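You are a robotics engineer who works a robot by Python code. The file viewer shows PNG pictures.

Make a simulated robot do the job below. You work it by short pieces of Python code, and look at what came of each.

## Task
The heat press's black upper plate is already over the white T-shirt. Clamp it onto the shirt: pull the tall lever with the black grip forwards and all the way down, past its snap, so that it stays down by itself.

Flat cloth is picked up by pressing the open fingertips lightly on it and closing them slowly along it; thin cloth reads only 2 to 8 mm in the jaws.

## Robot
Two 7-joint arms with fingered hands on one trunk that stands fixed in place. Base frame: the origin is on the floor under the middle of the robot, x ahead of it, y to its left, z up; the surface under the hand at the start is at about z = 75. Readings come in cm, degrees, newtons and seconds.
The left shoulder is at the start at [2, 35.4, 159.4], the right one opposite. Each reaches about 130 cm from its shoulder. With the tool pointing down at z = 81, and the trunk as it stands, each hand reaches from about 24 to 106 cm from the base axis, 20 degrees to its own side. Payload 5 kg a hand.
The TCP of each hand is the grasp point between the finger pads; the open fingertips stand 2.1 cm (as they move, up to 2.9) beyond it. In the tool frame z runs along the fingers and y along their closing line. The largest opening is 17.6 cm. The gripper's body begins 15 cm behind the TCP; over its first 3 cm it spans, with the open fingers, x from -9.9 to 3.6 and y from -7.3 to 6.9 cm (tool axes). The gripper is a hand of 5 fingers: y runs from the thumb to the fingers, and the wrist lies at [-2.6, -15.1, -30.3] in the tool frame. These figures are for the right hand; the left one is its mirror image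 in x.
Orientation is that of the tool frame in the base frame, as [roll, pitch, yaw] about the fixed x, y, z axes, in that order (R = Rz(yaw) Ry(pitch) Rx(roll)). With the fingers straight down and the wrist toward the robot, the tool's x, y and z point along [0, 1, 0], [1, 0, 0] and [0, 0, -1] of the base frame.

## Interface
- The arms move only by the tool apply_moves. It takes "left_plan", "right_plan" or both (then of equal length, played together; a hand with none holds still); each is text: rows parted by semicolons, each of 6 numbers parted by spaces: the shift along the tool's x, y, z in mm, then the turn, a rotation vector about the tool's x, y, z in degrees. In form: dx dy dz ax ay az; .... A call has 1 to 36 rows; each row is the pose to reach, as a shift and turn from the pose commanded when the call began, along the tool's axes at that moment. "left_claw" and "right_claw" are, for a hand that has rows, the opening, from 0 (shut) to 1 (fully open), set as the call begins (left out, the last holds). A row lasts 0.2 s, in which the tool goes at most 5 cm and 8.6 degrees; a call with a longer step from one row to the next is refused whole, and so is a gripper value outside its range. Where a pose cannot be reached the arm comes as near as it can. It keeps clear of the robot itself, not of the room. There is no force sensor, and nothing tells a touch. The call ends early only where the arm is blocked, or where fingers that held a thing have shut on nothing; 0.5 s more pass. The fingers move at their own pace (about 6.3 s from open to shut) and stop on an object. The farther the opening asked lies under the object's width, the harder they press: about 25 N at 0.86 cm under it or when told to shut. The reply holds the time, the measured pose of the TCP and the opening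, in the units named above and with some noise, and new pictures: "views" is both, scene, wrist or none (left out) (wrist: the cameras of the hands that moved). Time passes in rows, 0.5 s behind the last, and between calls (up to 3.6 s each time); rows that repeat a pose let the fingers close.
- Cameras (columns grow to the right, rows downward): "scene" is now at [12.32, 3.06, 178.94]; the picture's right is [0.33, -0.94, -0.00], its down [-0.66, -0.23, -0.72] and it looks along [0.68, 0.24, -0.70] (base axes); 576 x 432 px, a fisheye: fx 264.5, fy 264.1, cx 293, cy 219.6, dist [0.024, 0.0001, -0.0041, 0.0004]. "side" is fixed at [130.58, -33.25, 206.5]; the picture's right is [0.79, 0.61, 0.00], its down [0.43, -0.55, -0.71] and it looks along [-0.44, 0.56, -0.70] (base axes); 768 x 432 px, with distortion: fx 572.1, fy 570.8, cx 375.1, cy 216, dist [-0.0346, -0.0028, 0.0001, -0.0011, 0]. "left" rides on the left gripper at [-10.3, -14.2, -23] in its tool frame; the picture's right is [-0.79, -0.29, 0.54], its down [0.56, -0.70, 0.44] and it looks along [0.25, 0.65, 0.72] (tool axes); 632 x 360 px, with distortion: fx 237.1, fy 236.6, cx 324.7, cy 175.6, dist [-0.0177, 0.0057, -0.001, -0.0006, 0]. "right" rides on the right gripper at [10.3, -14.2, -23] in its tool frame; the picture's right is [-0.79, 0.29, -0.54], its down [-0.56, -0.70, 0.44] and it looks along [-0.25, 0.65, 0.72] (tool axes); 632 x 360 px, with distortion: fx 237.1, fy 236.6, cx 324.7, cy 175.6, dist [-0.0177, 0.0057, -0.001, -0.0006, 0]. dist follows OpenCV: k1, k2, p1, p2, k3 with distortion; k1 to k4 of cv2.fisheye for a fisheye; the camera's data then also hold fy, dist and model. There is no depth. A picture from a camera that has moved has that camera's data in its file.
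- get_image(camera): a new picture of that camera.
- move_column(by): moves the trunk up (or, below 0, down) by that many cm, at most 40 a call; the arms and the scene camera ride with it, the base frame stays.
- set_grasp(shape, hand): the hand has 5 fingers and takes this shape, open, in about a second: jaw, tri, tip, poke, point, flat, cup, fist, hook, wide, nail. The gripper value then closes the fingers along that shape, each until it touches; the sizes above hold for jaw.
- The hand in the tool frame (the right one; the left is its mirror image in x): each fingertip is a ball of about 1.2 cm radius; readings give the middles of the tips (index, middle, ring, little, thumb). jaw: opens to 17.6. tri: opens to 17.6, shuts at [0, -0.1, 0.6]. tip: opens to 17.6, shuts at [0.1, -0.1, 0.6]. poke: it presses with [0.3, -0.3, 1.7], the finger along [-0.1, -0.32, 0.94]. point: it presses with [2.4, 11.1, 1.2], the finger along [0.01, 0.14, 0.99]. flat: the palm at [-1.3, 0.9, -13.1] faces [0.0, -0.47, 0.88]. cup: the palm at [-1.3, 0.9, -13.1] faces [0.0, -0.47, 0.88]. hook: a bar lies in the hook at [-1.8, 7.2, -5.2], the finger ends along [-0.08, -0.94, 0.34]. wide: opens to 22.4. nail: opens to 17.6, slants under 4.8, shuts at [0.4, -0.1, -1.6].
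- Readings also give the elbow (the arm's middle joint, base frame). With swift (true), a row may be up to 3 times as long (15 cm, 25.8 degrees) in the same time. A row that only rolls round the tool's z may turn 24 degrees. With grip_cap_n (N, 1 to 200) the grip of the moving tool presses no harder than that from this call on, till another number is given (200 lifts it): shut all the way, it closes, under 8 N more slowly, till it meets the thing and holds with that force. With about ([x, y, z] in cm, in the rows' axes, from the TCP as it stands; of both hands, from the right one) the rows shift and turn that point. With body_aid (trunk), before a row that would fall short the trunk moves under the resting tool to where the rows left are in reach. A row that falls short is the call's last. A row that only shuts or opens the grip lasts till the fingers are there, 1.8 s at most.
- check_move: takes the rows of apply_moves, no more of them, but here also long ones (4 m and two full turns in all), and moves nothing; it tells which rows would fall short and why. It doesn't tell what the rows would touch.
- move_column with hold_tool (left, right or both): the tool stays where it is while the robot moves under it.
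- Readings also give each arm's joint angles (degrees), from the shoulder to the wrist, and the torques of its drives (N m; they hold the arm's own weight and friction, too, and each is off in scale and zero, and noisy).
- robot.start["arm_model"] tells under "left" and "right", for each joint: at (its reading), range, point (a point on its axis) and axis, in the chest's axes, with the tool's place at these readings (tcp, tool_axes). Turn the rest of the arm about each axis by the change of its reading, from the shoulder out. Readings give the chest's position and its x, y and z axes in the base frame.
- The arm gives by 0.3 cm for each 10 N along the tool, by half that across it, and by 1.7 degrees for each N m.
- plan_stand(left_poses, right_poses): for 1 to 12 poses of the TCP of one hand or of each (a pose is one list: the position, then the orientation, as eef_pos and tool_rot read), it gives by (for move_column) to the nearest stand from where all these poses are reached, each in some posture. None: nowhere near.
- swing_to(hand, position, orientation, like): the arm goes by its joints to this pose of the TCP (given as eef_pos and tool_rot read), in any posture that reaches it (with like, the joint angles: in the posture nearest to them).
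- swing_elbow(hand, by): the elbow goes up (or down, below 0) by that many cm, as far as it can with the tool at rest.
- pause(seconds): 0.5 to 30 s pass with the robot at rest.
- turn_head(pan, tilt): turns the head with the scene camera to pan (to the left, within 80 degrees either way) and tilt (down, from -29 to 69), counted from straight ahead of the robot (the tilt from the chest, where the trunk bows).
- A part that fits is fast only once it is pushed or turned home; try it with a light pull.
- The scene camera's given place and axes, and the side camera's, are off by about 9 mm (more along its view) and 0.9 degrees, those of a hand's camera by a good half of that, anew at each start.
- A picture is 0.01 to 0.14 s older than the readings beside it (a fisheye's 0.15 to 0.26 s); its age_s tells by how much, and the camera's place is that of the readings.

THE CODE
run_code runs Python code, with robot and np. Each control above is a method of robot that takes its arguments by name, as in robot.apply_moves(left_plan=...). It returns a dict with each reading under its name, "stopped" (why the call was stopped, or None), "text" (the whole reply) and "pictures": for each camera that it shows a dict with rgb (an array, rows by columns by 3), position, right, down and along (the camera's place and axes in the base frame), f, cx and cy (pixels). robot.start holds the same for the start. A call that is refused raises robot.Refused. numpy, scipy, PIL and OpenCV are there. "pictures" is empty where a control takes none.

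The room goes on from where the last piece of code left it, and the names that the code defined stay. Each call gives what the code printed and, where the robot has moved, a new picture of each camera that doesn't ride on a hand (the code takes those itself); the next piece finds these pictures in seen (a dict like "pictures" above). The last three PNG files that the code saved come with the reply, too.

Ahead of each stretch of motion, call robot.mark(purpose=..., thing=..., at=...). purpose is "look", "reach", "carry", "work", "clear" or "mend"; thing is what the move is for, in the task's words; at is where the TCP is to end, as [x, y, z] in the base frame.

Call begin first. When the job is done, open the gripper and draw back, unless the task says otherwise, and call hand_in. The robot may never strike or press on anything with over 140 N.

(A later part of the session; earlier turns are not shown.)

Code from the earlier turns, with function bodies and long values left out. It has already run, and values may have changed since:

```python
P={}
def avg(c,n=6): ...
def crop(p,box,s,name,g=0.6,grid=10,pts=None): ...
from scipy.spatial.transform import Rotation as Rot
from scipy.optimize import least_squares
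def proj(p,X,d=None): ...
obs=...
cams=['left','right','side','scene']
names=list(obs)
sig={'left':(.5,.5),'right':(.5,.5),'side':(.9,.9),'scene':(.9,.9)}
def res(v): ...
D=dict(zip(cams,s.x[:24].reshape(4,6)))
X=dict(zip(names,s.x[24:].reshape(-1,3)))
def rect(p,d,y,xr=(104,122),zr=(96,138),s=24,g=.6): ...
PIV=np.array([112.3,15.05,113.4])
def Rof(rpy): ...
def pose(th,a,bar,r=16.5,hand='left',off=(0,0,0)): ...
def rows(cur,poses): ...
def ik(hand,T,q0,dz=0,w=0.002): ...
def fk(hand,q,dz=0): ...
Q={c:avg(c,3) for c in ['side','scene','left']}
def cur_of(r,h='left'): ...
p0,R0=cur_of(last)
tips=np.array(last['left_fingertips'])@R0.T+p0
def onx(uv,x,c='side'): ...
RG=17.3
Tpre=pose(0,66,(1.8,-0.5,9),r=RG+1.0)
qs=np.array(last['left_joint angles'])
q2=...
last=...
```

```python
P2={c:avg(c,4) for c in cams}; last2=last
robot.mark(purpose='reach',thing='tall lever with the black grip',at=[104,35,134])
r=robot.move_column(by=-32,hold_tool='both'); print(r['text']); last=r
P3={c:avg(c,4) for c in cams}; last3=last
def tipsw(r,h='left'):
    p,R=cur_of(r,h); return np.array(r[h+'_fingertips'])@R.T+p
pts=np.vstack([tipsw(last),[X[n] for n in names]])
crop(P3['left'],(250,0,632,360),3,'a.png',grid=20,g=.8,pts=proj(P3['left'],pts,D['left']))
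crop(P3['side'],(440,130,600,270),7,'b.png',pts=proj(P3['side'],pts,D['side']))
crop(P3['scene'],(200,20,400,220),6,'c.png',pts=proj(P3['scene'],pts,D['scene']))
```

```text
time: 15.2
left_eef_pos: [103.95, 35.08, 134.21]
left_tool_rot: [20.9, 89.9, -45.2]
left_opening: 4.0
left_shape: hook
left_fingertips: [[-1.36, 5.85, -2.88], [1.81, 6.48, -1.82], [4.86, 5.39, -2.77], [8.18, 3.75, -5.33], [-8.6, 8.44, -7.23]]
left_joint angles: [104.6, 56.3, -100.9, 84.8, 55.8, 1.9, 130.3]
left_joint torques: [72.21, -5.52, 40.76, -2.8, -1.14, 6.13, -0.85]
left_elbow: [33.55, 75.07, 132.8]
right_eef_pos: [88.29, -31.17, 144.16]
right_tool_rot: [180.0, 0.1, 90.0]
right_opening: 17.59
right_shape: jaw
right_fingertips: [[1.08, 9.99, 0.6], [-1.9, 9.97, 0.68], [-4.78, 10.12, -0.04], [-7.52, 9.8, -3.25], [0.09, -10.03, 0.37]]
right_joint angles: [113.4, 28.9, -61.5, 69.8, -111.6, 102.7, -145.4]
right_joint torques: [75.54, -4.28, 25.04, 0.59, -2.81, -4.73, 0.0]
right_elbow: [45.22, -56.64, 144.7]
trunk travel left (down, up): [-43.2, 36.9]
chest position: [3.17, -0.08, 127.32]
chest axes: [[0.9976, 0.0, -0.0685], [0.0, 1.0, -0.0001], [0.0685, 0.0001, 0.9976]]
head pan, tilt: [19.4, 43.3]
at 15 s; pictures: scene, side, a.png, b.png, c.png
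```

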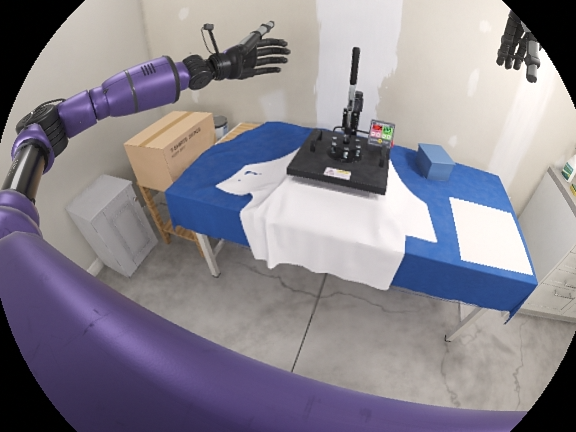

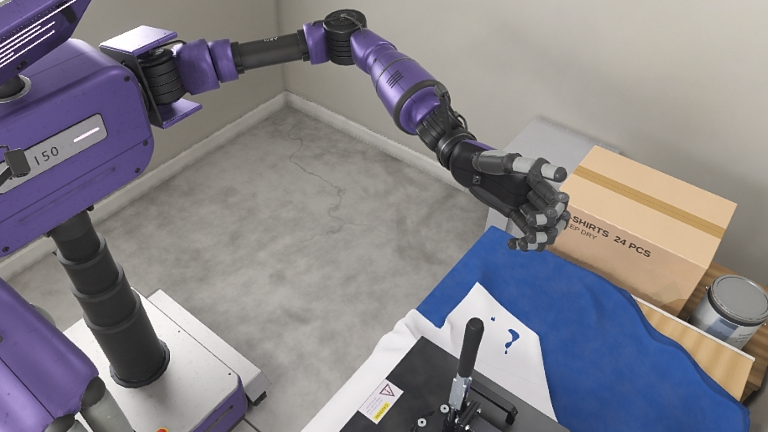

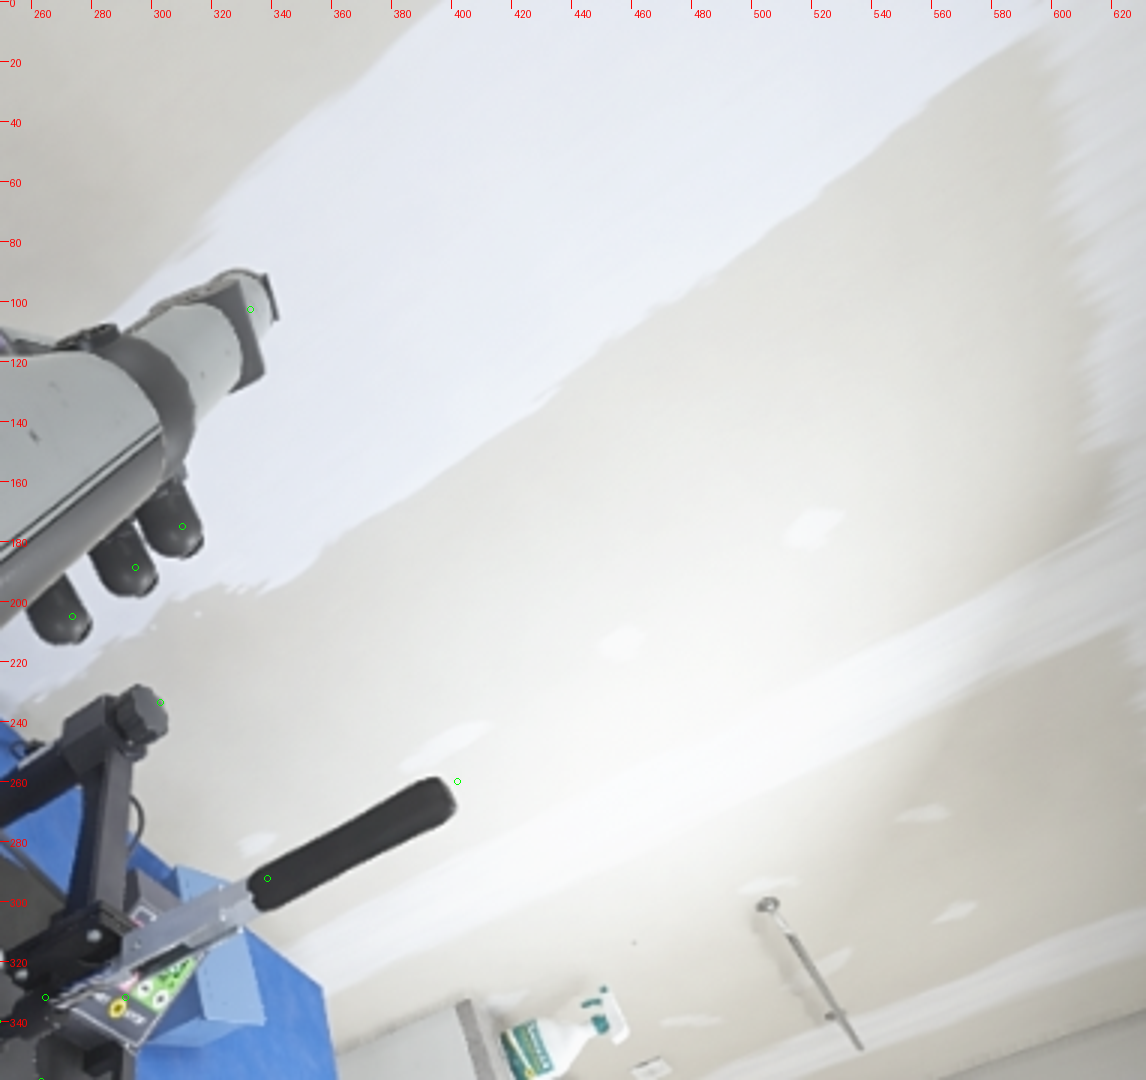

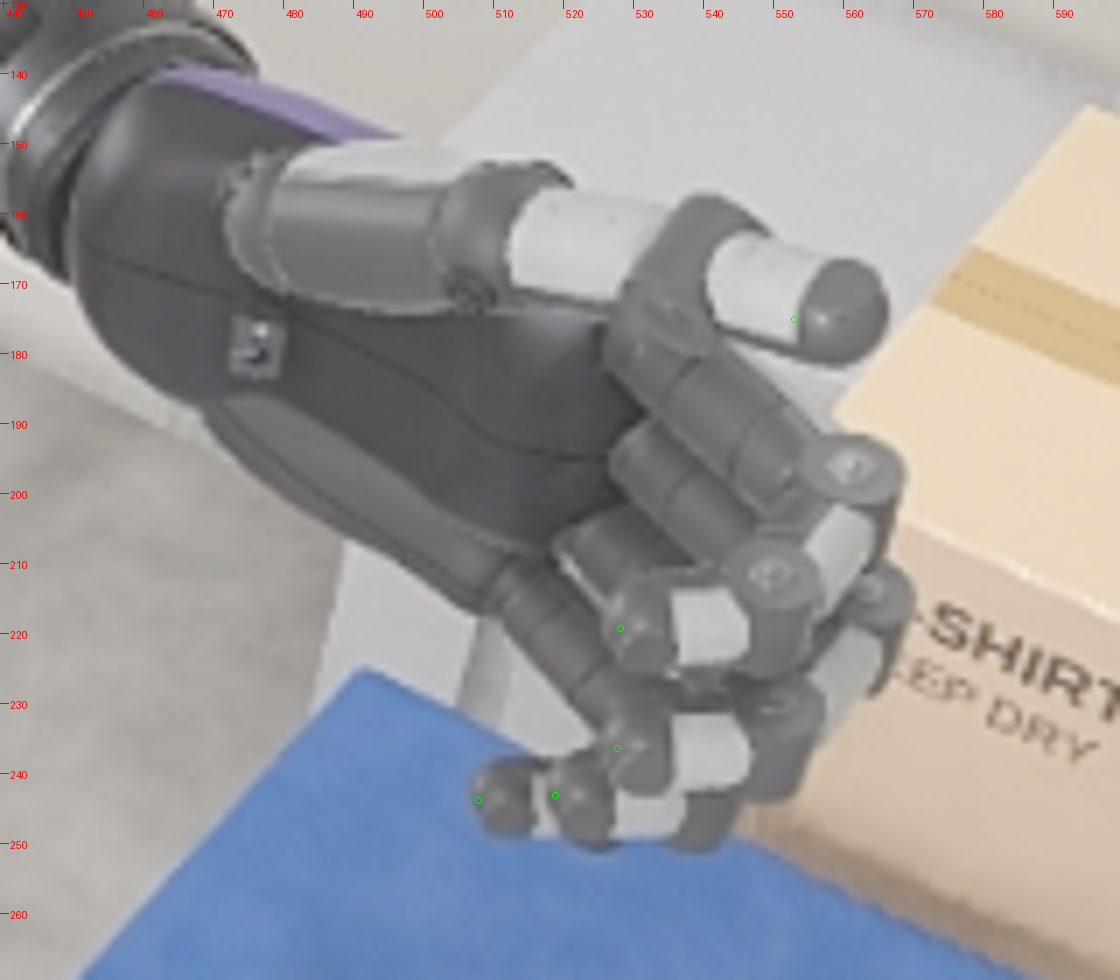

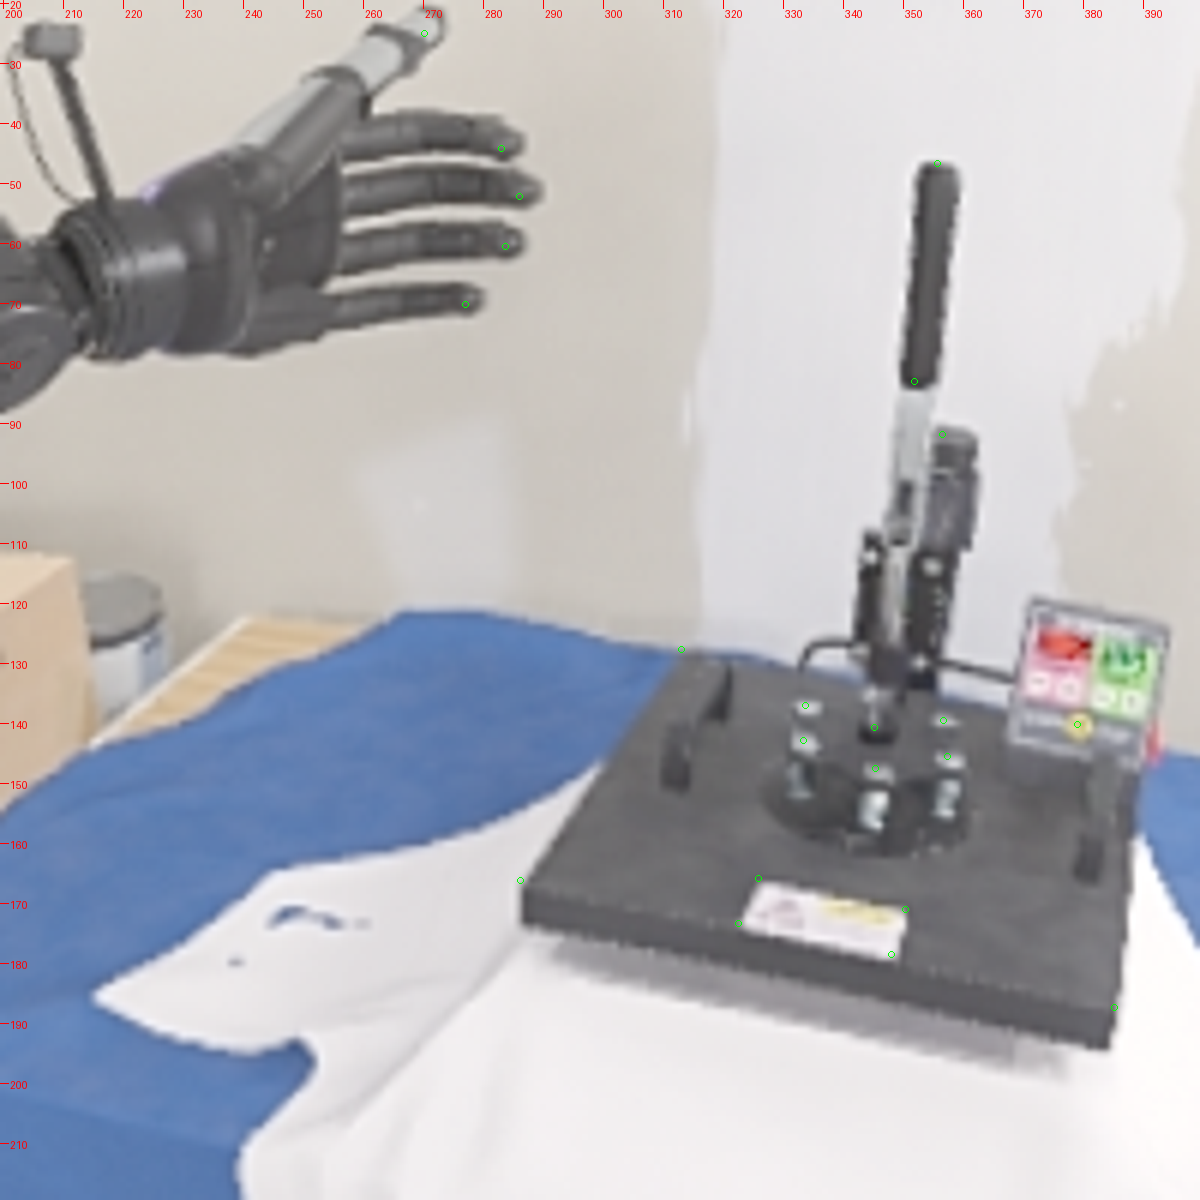

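```python
crop(P3['left'],(200,215,410,360),6,'a.png')
crop(P3['scene'],(280,40,400,200),8,'b.png')
crop(P3['left'],(220,80,350,240),7,'c.png')
```

```text
at 15 s; pictures: a.png, b.png, c.png
```

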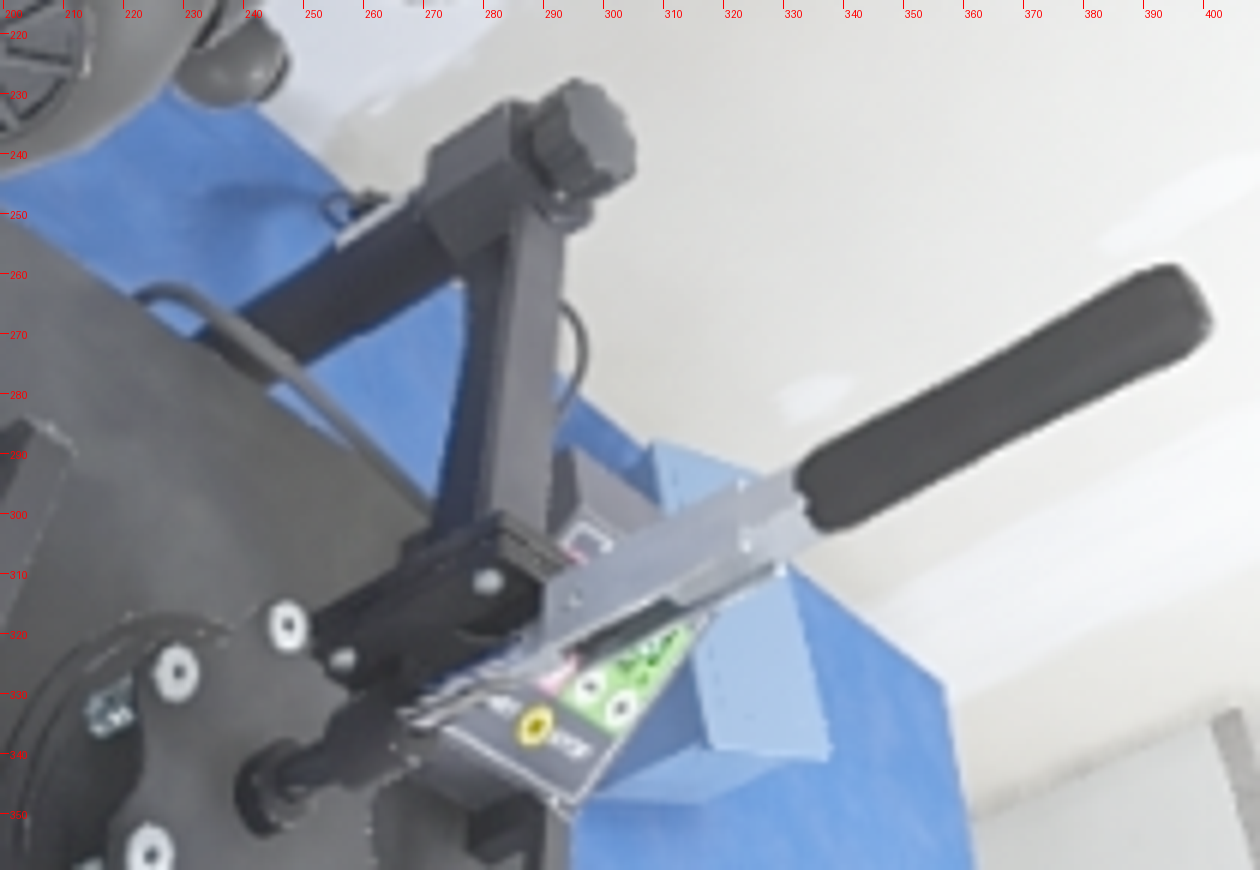

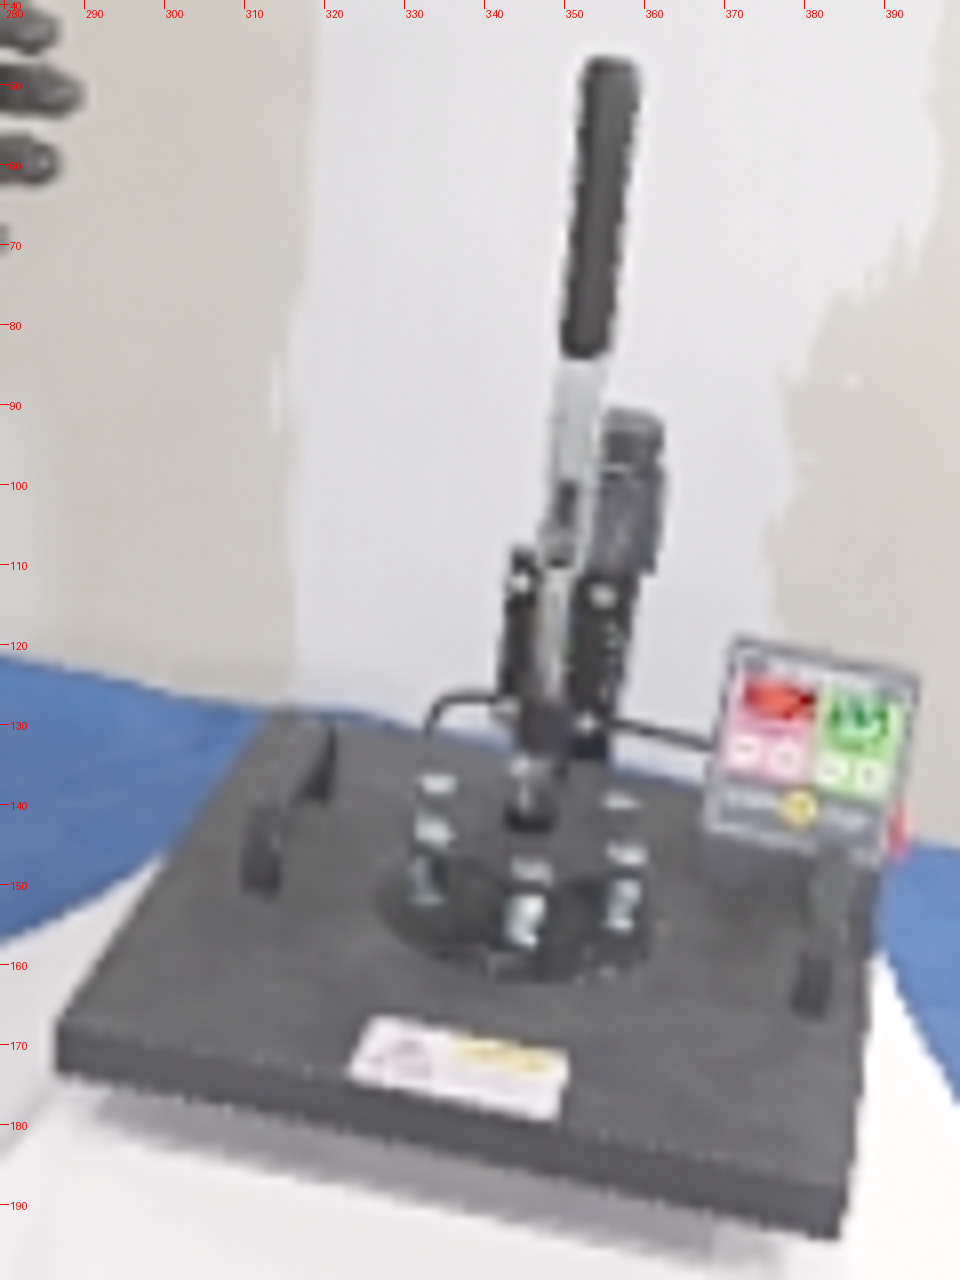

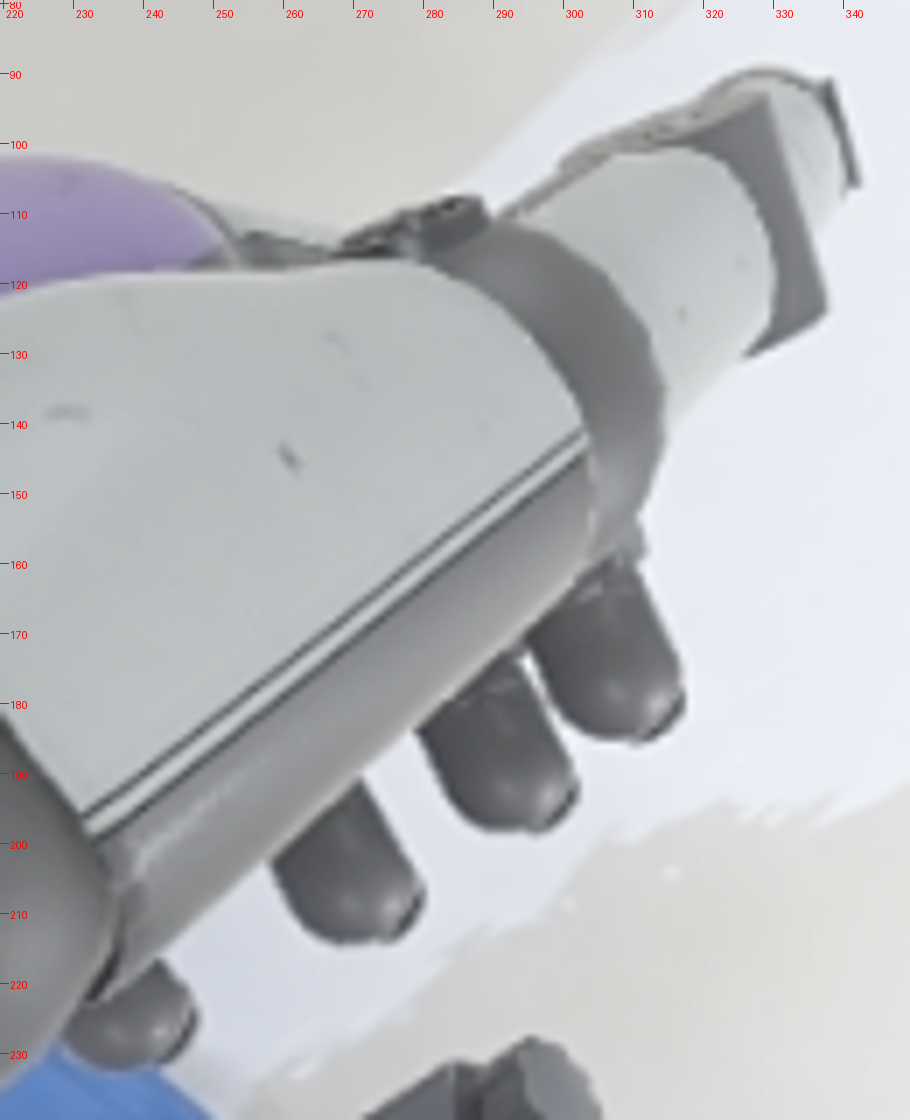

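```python
new={'top':dict(left3=(398.3,264.3),scene3=(355.9,47)),'gripbot':dict(left3=(336,296.3),scene3=(352.4,83)),
'knob':dict(left3=(299,236.3),scene3=(358.6,92)),'yel':dict(left3=(288.8,335.4),scene3=(379.4,140.4)),
'bLB':dict(left3=(229.2,326.3),scene3=(334,137.3)),'bLF':dict(left3=(224.7,357),scene3=(333.8,143.3)),
'bF':dict(scene3=(346,148)),'bRF':dict(scene3=(357.9,146.2)),'bRB':dict(scene3=(357,139.6)),
'labFL':dict(scene3=(322.8,174)),'labFR':dict(scene3=(349,179.5)),'labBL':dict(scene3=(326.3,166.3)),'labBR':dict(scene3=(351,171.2)),
'plFL':dict(scene3=(286.3,167)),'plFR':dict(scene3=(385.7,188)),'rodfoot':dict(left3=(245.5,345)),
'pivL':dict(left3=(295,313.7),left=(414.3,92.7)),'pivR':dict(right=(130.7,80.3),side=(454.5,402.5))}
O={n:dict(v) for n,v in obs.items()}
for n,v in new.items(): O.setdefault(n,{}).update(v)
V={c:(P[c],c) for c in cams}; V.update({c+'3':(P3[c],c) for c in cams})
tw=tipsw(last3)
K=[('left3',tw[:4],[(307.8,177),(292,190.3),(270,206.5),(238,224.3)]),('side3',tw,[(531.5,219.3),(531.5,237),(523,244),(512,243.7),(557.5,174.5)]),('scene3',tw,[(283.7,43.2),(286.5,51),(284,59.5),(277.5,69),(270.5,23.8)]),('side3',tips[[0,4]],[(396.5,86.5),(385,88)])]
N=list(O)
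def res(v):
    Dd=v[:24].reshape(4,6); Xx=v[24:].reshape(-1,3); r=[]
    for i,n in enumerate(N):
        for c,uv in O[n].items():
            r+=list((proj(V[c][0],Xx[i],Dd[cams.index(V[c][1])])[0]-uv)/.6)
    for c,W,uv in K: r+=list(((proj(V[c][0],W,Dd[cams.index(V[c][1])])-uv)/1.3).ravel())
    for j,c in enumerate(cams):
        r+=list(Dd[j,:3]/sig[c][0]*np.array([1.3,1.3,.8]))+list(Dd[j,3:]/sig[c][1]*1.3)
    return np.array(r)
s=least_squares(res,np.r_[np.zeros(24),np.ravel([X.get(n,PIV) for n in N])],loss='soft_l1')
D=dict(zip(cams,s.x[:24].reshape(4,6))); X=dict(zip(N,s.x[24:].reshape(-1,3)))
print(D)
for n in N: print(n,X[n],{c:round(np.linalg.norm(proj(V[c][0],X[n],D[V[c][1]])[0]-uv),1) for c,uv in O[n].items()})
for c,W,uv in K: print(c,(proj(V[c][0],W,D[V[c][1]])-uv).ravel())
Q=P3; p0,R0=cur_of(last3)
for n,uv,x in [('itip',(531.5,219.3),-1.36),('iMCP',(535,174),-2.3),('iPIP',(561,196),-2.6),('iDIP',(549.7,211.3),-2.6),('mPIP',(563.5,214),.6),('mDIP',(550,230),.7)]:
    print(n,onx(uv,x))
```

```text
{'left': array([-0.04, -0.44,  1.2 ,  0.34, -0.49, -0.05]), 'right': array([-0.  ,  0.1 , -0.29,  0.23,  0.12,  0.68]), 'side': array([-0.38,  0.26,  0.2 , -0.09,  0.04,  1.1 ]), 'scene': array([-0.01,  0.14, -0.39,  0.43, -0.08,  0.26])}
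labFL [92.77 19.33 91.95] {'left': np.float64(0.2), 'right': np.float64(0.2), 'side': np.float64(0.1), 'scene': np.float64(0.3), 'scene3': np.float64(0.2)}
labFR [92.79  9.73 92.  ] {'left': np.float64(0.3), 'right': np.float64(0.4), 'side': np.float64(0.2), 'scene': np.float64(0.3), 'scene3': np.float64(0.5)}
labBL [97.9  19.32 92.18] {'left': np.float64(0.3), 'right': np.float64(0.0), 'side': np.float64(0.1), 'scene': np.float64(0.3), 'scene3': np.float64(0.1)}
labBR [97.92  9.76 92.19] {'left': np.float64(0.2), 'right': np.float64(0.5), 'side': np.float64(0.4), 'scene': np.float64(0.3), 'scene3': np.float64(0.3)}
plFL [92.6  33.55 92.09] {'left': np.float64(0.3), 'side': np.float64(0.1), 'scene': np.float64(0.2), 'scene3': np.float64(0.4)}
plFR [92.8  -4.07 91.87] {'left': np.float64(0.1), 'right': np.float64(0.1), 'scene': np.float64(0.3), 'scene3': np.float64(0.0)}
plBL [129.83  33.59  92.32] {'left': np.float64(0.1), 'scene': np.float64(0.1)}
bF [106.09  13.8   97.25] {'left': np.float64(0.0), 'right': np.float64(0.0), 'scene': np.float64(0.1), 'side': np.float64(0.1), 'scene3': np.float64(0.2)}
bLF [107.99  19.06  97.32] {'left': np.float64(0.1), 'right': np.float64(0.1), 'scene': np.float64(0.3), 'side': np.float64(0.1), 'left3': np.float64(0.1), 'scene3': np.float64(0.1)}
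bLB [113.51  20.07  97.28] {'left': np.float64(0.1), 'right': np.float64(0.1), 'scene': np.float64(0.4), 'left3': np.float64(0.2), 'scene3': np.float64(0.3)}
bRF [109.76   9.53  97.19] {'left': np.float64(0.0), 'right': np.float64(0.1), 'scene': np.float64(0.1), 'scene3': np.float64(0.2)}
bRB [115.24  10.55  97.24] {'left': np.float64(0.1), 'right': np.float64(0.1), 'scene': np.float64(0.3), 'scene3': np.float64(0.2)}
yel [119.04   1.32  97.2 ] {'left': np.float64(0.1), 'right': np.float64(0.2), 'scene': np.float64(0.1), 'left3': np.float64(0.2), 'scene3': np.float64(0.1)}
knob [135.55  15.17 111.8 ] {'left': np.float64(0.1), 'right': np.float64(0.4), 'scene': np.float64(0.7), 'left3': np.float64(0.6), 'scene3': np.float64(1.7)}
top [111.89  14.7  135.58] {'left': np.float64(0.6), 'side': np.float64(0.1), 'scene': np.float64(0.3), 'left3': np.float64(0.4), 'scene3': np.float64(0.2)}
gripbot [111.99  14.8  121.84] {'left': np.float64(0.3), 'right': np.float64(0.4), 'side': np.float64(0.1), 'scene': np.float64(0.1), 'left3': np.float64(0.1), 'scene3': np.float64(0.2)}
rodfoot [111.64  14.87  97.48] {'left': np.float64(0.2), 'right': np.float64(0.4), 'scene': np.float64(0.5), 'left3': np.float64(0.1)}
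pivL [111.74  16.2  112.82] {'left3': np.float64(0.4), 'left': np.float64(0.9)}
pivR [111.99  13.69 112.51] {'right': np.float64(0.3), 'side': np.float64(0.2)}
left3 [-0.46 -0.88 -0.2  -0.32  0.31  0.09 -1.86  0.64]
side3 [ 0.89 -0.43  0.42 -0.9  -0.11 -1.26 -0.06 -0.29  0.22  0.33]
scene3 [-0.46 -0.46 -0.28 -0.23 -0.15 -0.29 -0.37 -0.11 -0.11 -0.26]
side3 [-0.62  1.63 -0.43  0.48]
itip [ 5.7  -2.73]
iMCP [  5.43 -14.33]
iPIP [10.36 -8.95]
iDIP [ 8.53 -4.29]
mPIP [11.6  -7.85]
mDIP [ 9.37 -3.08]
at 15 s; pictures: none, as the robot has not moved
```

```python
PIV=np.array([111.9,14.82,112.7]); RG=17.5; BAR=np.array([1.8,4.2,-9.5])
from scipy.interpolate import PchipInterpolator
p0,R0=cur_of(last); b0=R0.T@(PIV+[0,0,RG]-p0); print(b0)
way=[(b0[0]*.92+.08*1.8,-1,20),(b0[0]*.75+.25*1.8,-1,16.7),(b0[0]*.55+.45*1.8,-1,12.7),(b0[0]*.35+.65*1.8,-.9,8.5),(b0[0]*.15+.85*1.8,-.9,4.5),(1.8,-.8,1),(1.8,-.7,-2),(1.8,-.5,-4.5),(1.8,0,-6.5),(1.8,.9,-8),(1.8,2,-8.9),(1.8,3,-9.3),(1.8,3.8,-9.5),BAR]
app=[pose(0,66+4*min(1,(i+1)/8),b,r=RG) for i,b in enumerate(way)]
def aof(th): return 70+60*min(th/85,1)
arc=[pose(th,aof(th),BAR,r=RG) for th in range(6,126,6)]
print(robot.check_move(left_plan=rows((p0,R0),app+arc))['text']); print(app[-1][0])
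```

```text
[ 4.04 -0.94 21.74]
left hand would fall short: row 33, 34 (row 33: the arm is stretched; short by 0.8 cm and 2.0 degrees; the last pose is in reach with the trunk moved by -5.0 cm; with body_aid the robot looks for a place from which the rows are in reach)
left fingertips at the last pose, as now bent (base frame): [[95.5, 8.7, 99.5], [98.4, 7.5, 100.9], [101.2, 8.9, 102.3], [103.8, 11.9, 104.2], [86.8, 10.3, 100.2]]
[111.2    4.46 132.  ]
at 15 s; pictures: scene, side
```

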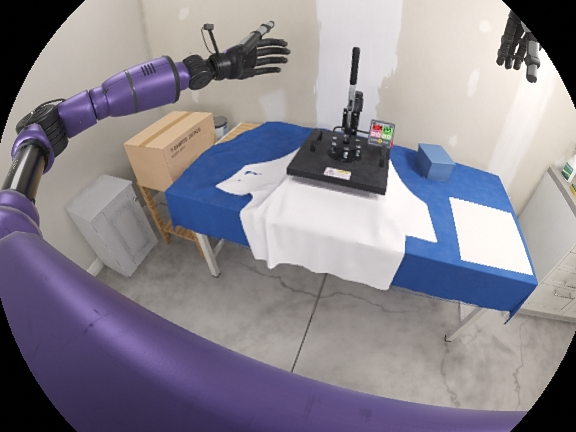

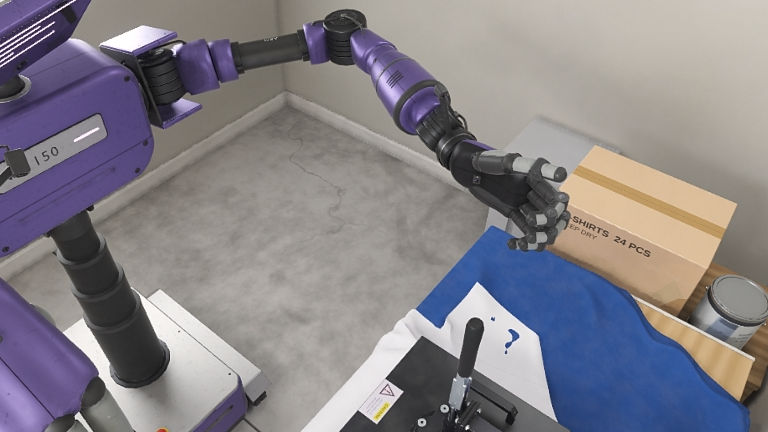

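```python
def tri(o,PP):
    s=least_squares(lambda x:np.concatenate([proj(PP[c],x,D[c])[0]-uv for c,uv in o.items()]),[100,20,120]); return s.x,np.abs(s.fun).max()
for o in [dict(side=(510,163),scene=(256,35)),dict(side=(537,169),scene=(265.5,28)),dict(side=(480,162),scene=(243,47))]:
    x,e=tri(o,P3); print(R0.T@(x-p0),e)
```

```text
[ -5.38   0.34 -12.26] 0.5846660247482873
[-7.47  5.01 -9.16] 0.7682678808958201
[ -1.68  -5.14 -16.01] 0.6086657855271085
at 15 s; pictures: none, as the robot has not moved
```

```python
cmd=(np.array([104,35,134.1]),Rof([66,90,0]))
cmd=cur_of(last)
def go(ps,**k):
    global cmd,last
    r=robot.apply_moves(left_plan=rows(cmd,ps),**k); last=r; cmd=ps[-1]
    p,R=cur_of(r)
    print('stopped',r['stopped'],'t',r['time'],'pos',p,'err',p-cmd[0],'roterr',np.degrees(Rot.from_matrix(R@cmd[1].T).as_rotvec()))
    for k_ in ['left_opening','left_fingertips','left_joint angles','left_joint torques','chest position']: print(k_,r[k_])
    return r
robot.mark(purpose='reach',thing='tall lever with the black grip',at=[round(float(v),1) for v in app[-1][0]])
r=go(app)
def look():
    global Q
    Q={c:avg(c,3) for c in cams}
    pts=np.vstack([[X[n] for n in N]])
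    crop(Q['side'],(300,220,540,432),5,'a.png',pts=proj(Q['side'],pts,D['side']))
    crop(Q['right'],(0,0,230,225),5,'b.png',pts=proj(Q['right'],pts,D['right']))
    crop(Q['scene'],(260,10,410,210),6,'c.png',pts=proj(Q['scene'],pts,D['scene']))
look()
```

```text
stopped None t 19.0 pos [111.31   4.4  131.82] err [ 0.11 -0.06 -0.18] roterr [-0.04  0.09 -0.  ]
left_opening 4.0
left_fingertips [[-1.36, 5.85, -2.88], [1.81, 6.48, -1.82], [4.86, 5.39, -2.77], [8.18, 3.75, -5.33], [-8.6, 8.44, -7.23]]
left_joint angles [84.2, 27.4, -70.2, 72.3, 39.0, -14.8, 127.0]
left_joint torques [85.08, 0.84, 33.17, 10.71, -2.44, 5.84, -0.61]
chest position [3.3, -0.05, 127.35]
at 19 s; pictures: scene, side, a.png, b.png, c.png
```

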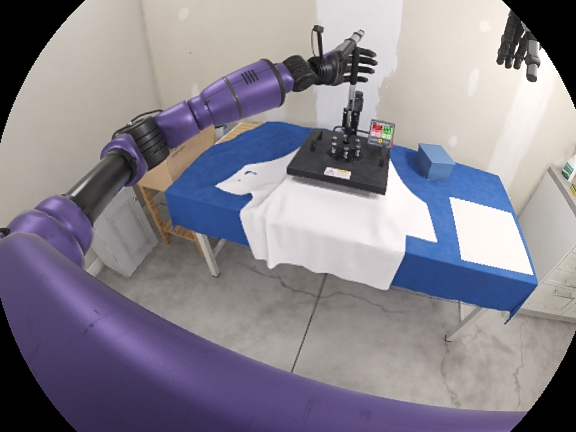

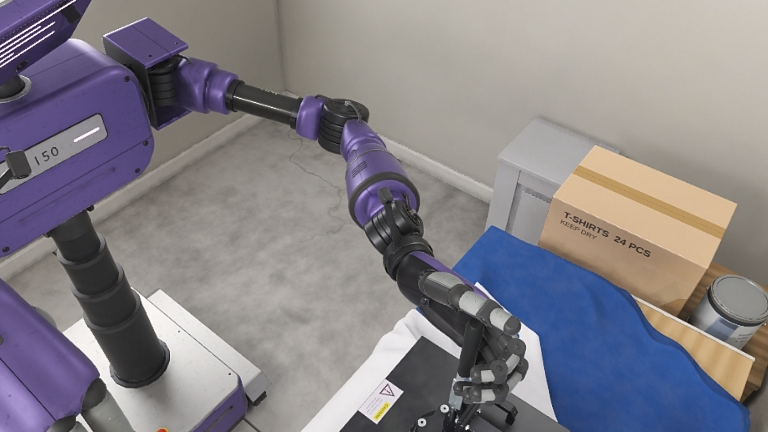

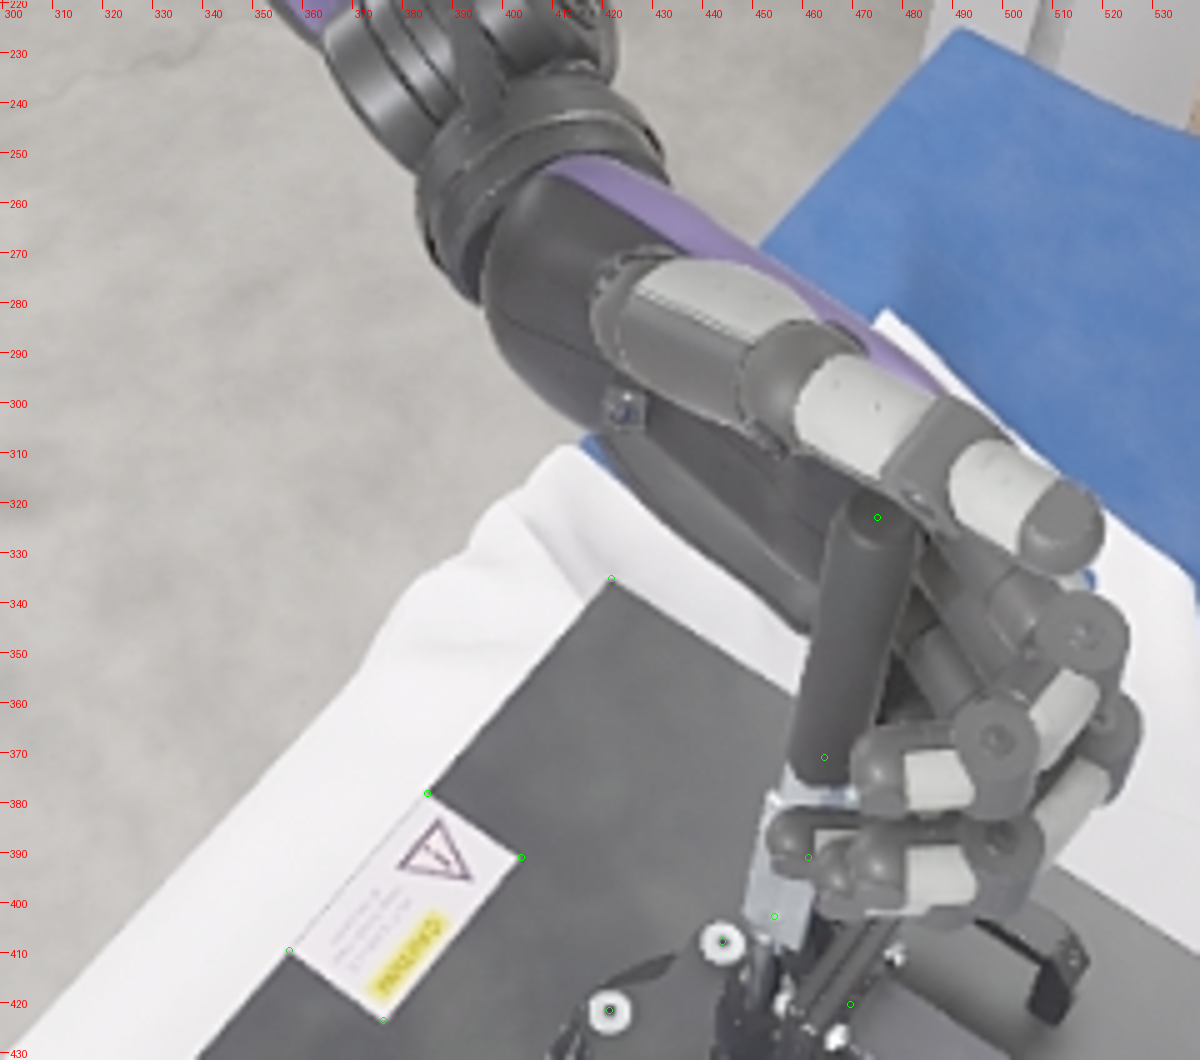

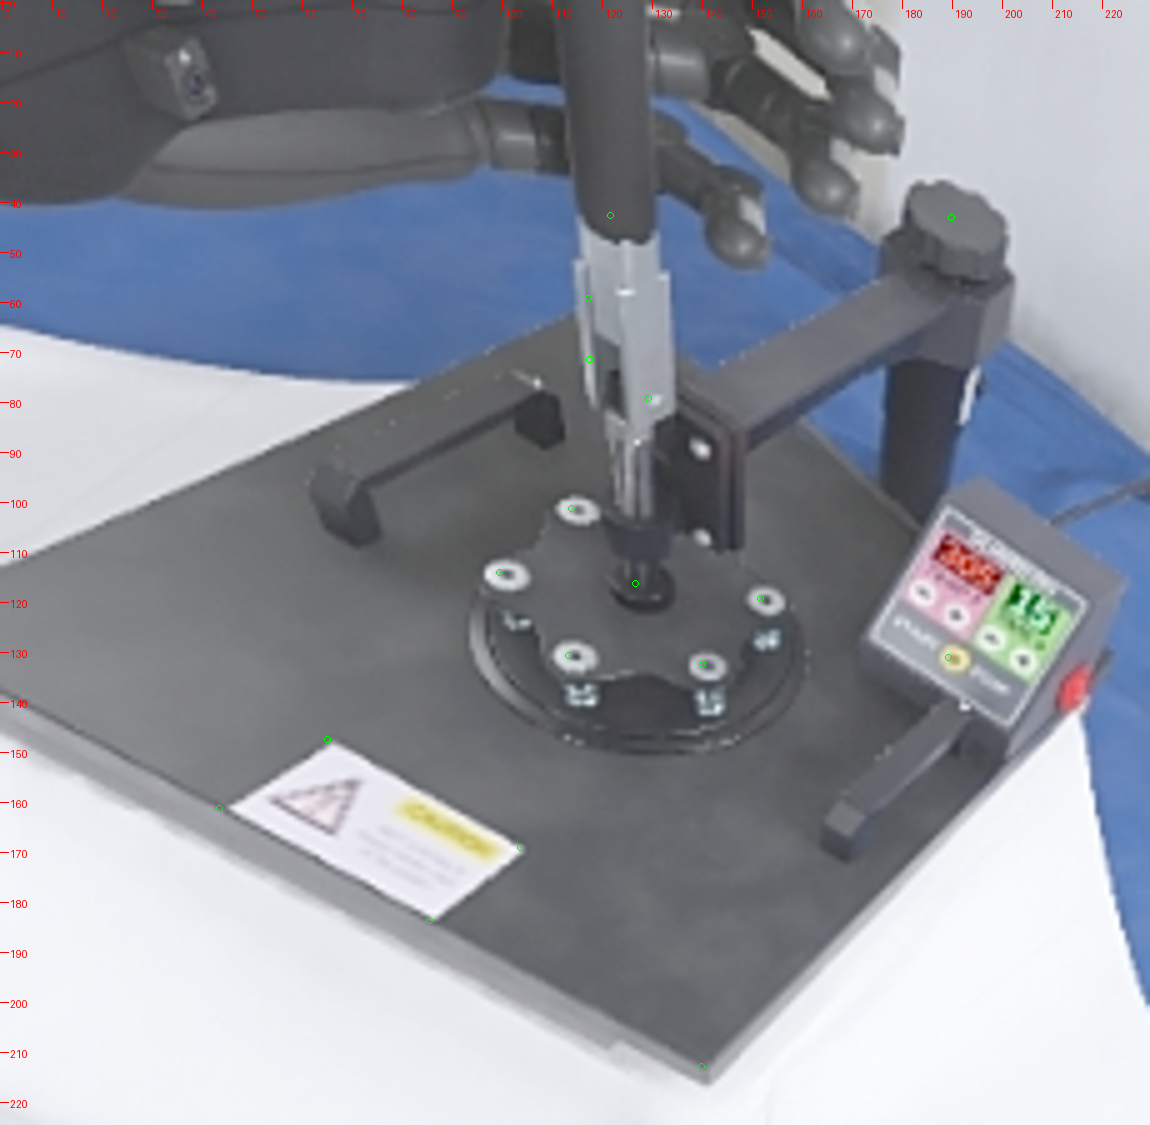

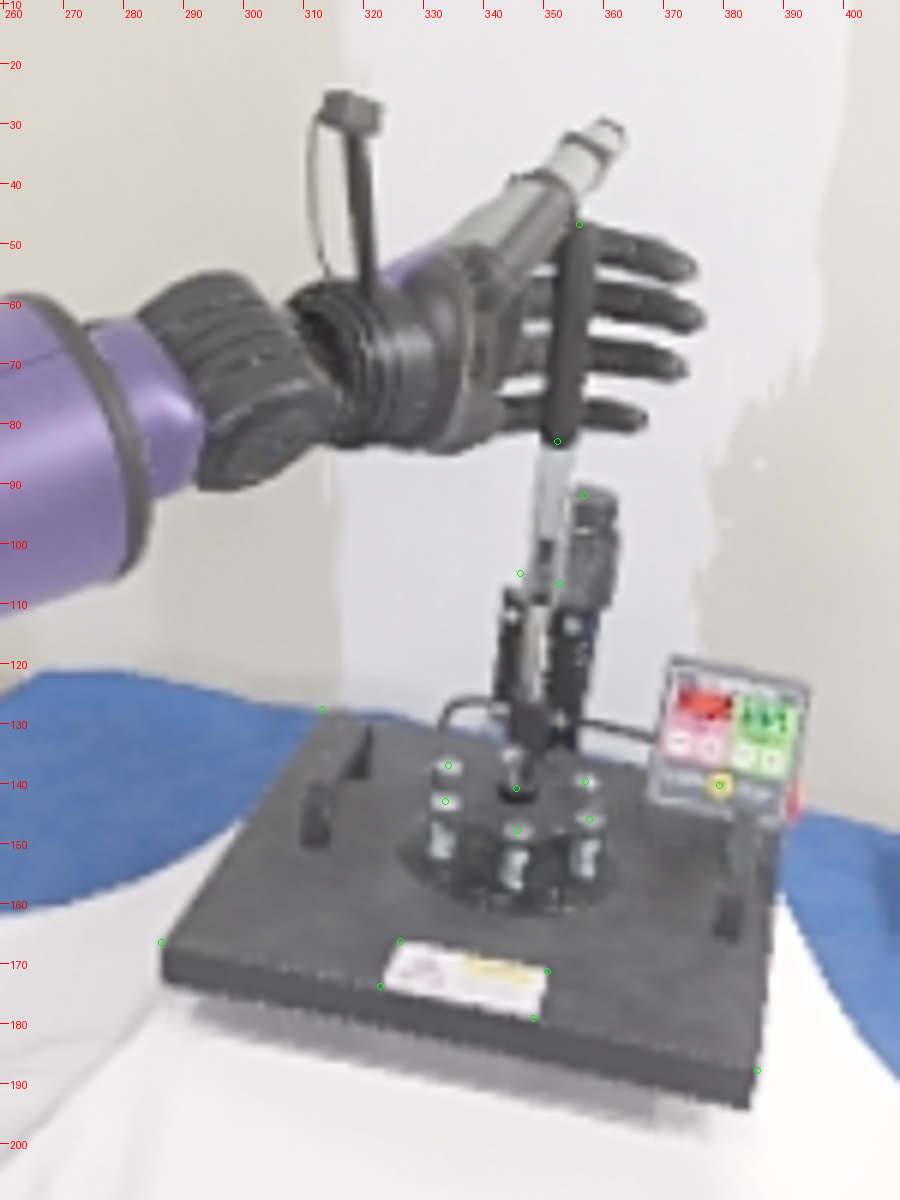

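```python
Q0=Q; tq0=last['left_joint torques']
r=go([cmd],left_claw=0.5,grip_cap_n=15)
look()
```

```text
stopped None t 20.5 pos [111.4    4.29 131.66] err [ 0.2  -0.17 -0.34] roterr [ 0.3  -0.52 -1.  ]
left_opening 2.26
left_fingertips [[-1.3, 2.25, -5.43], [1.76, 2.39, -4.74], [4.72, 1.67, -5.48], [7.95, 1.35, -7.11], [-7.2, 9.08, -7.54]]
left_joint angles [85.1, 27.7, -72.1, 71.6, 40.5, -12.8, 126.2]
left_joint torques [84.65, -1.34, 32.9, 12.99, -1.6, 6.65, -0.21]
chest position [3.35, -0.04, 127.35]
at 21 s; pictures: scene, side, a.png, b.png, c.png
```

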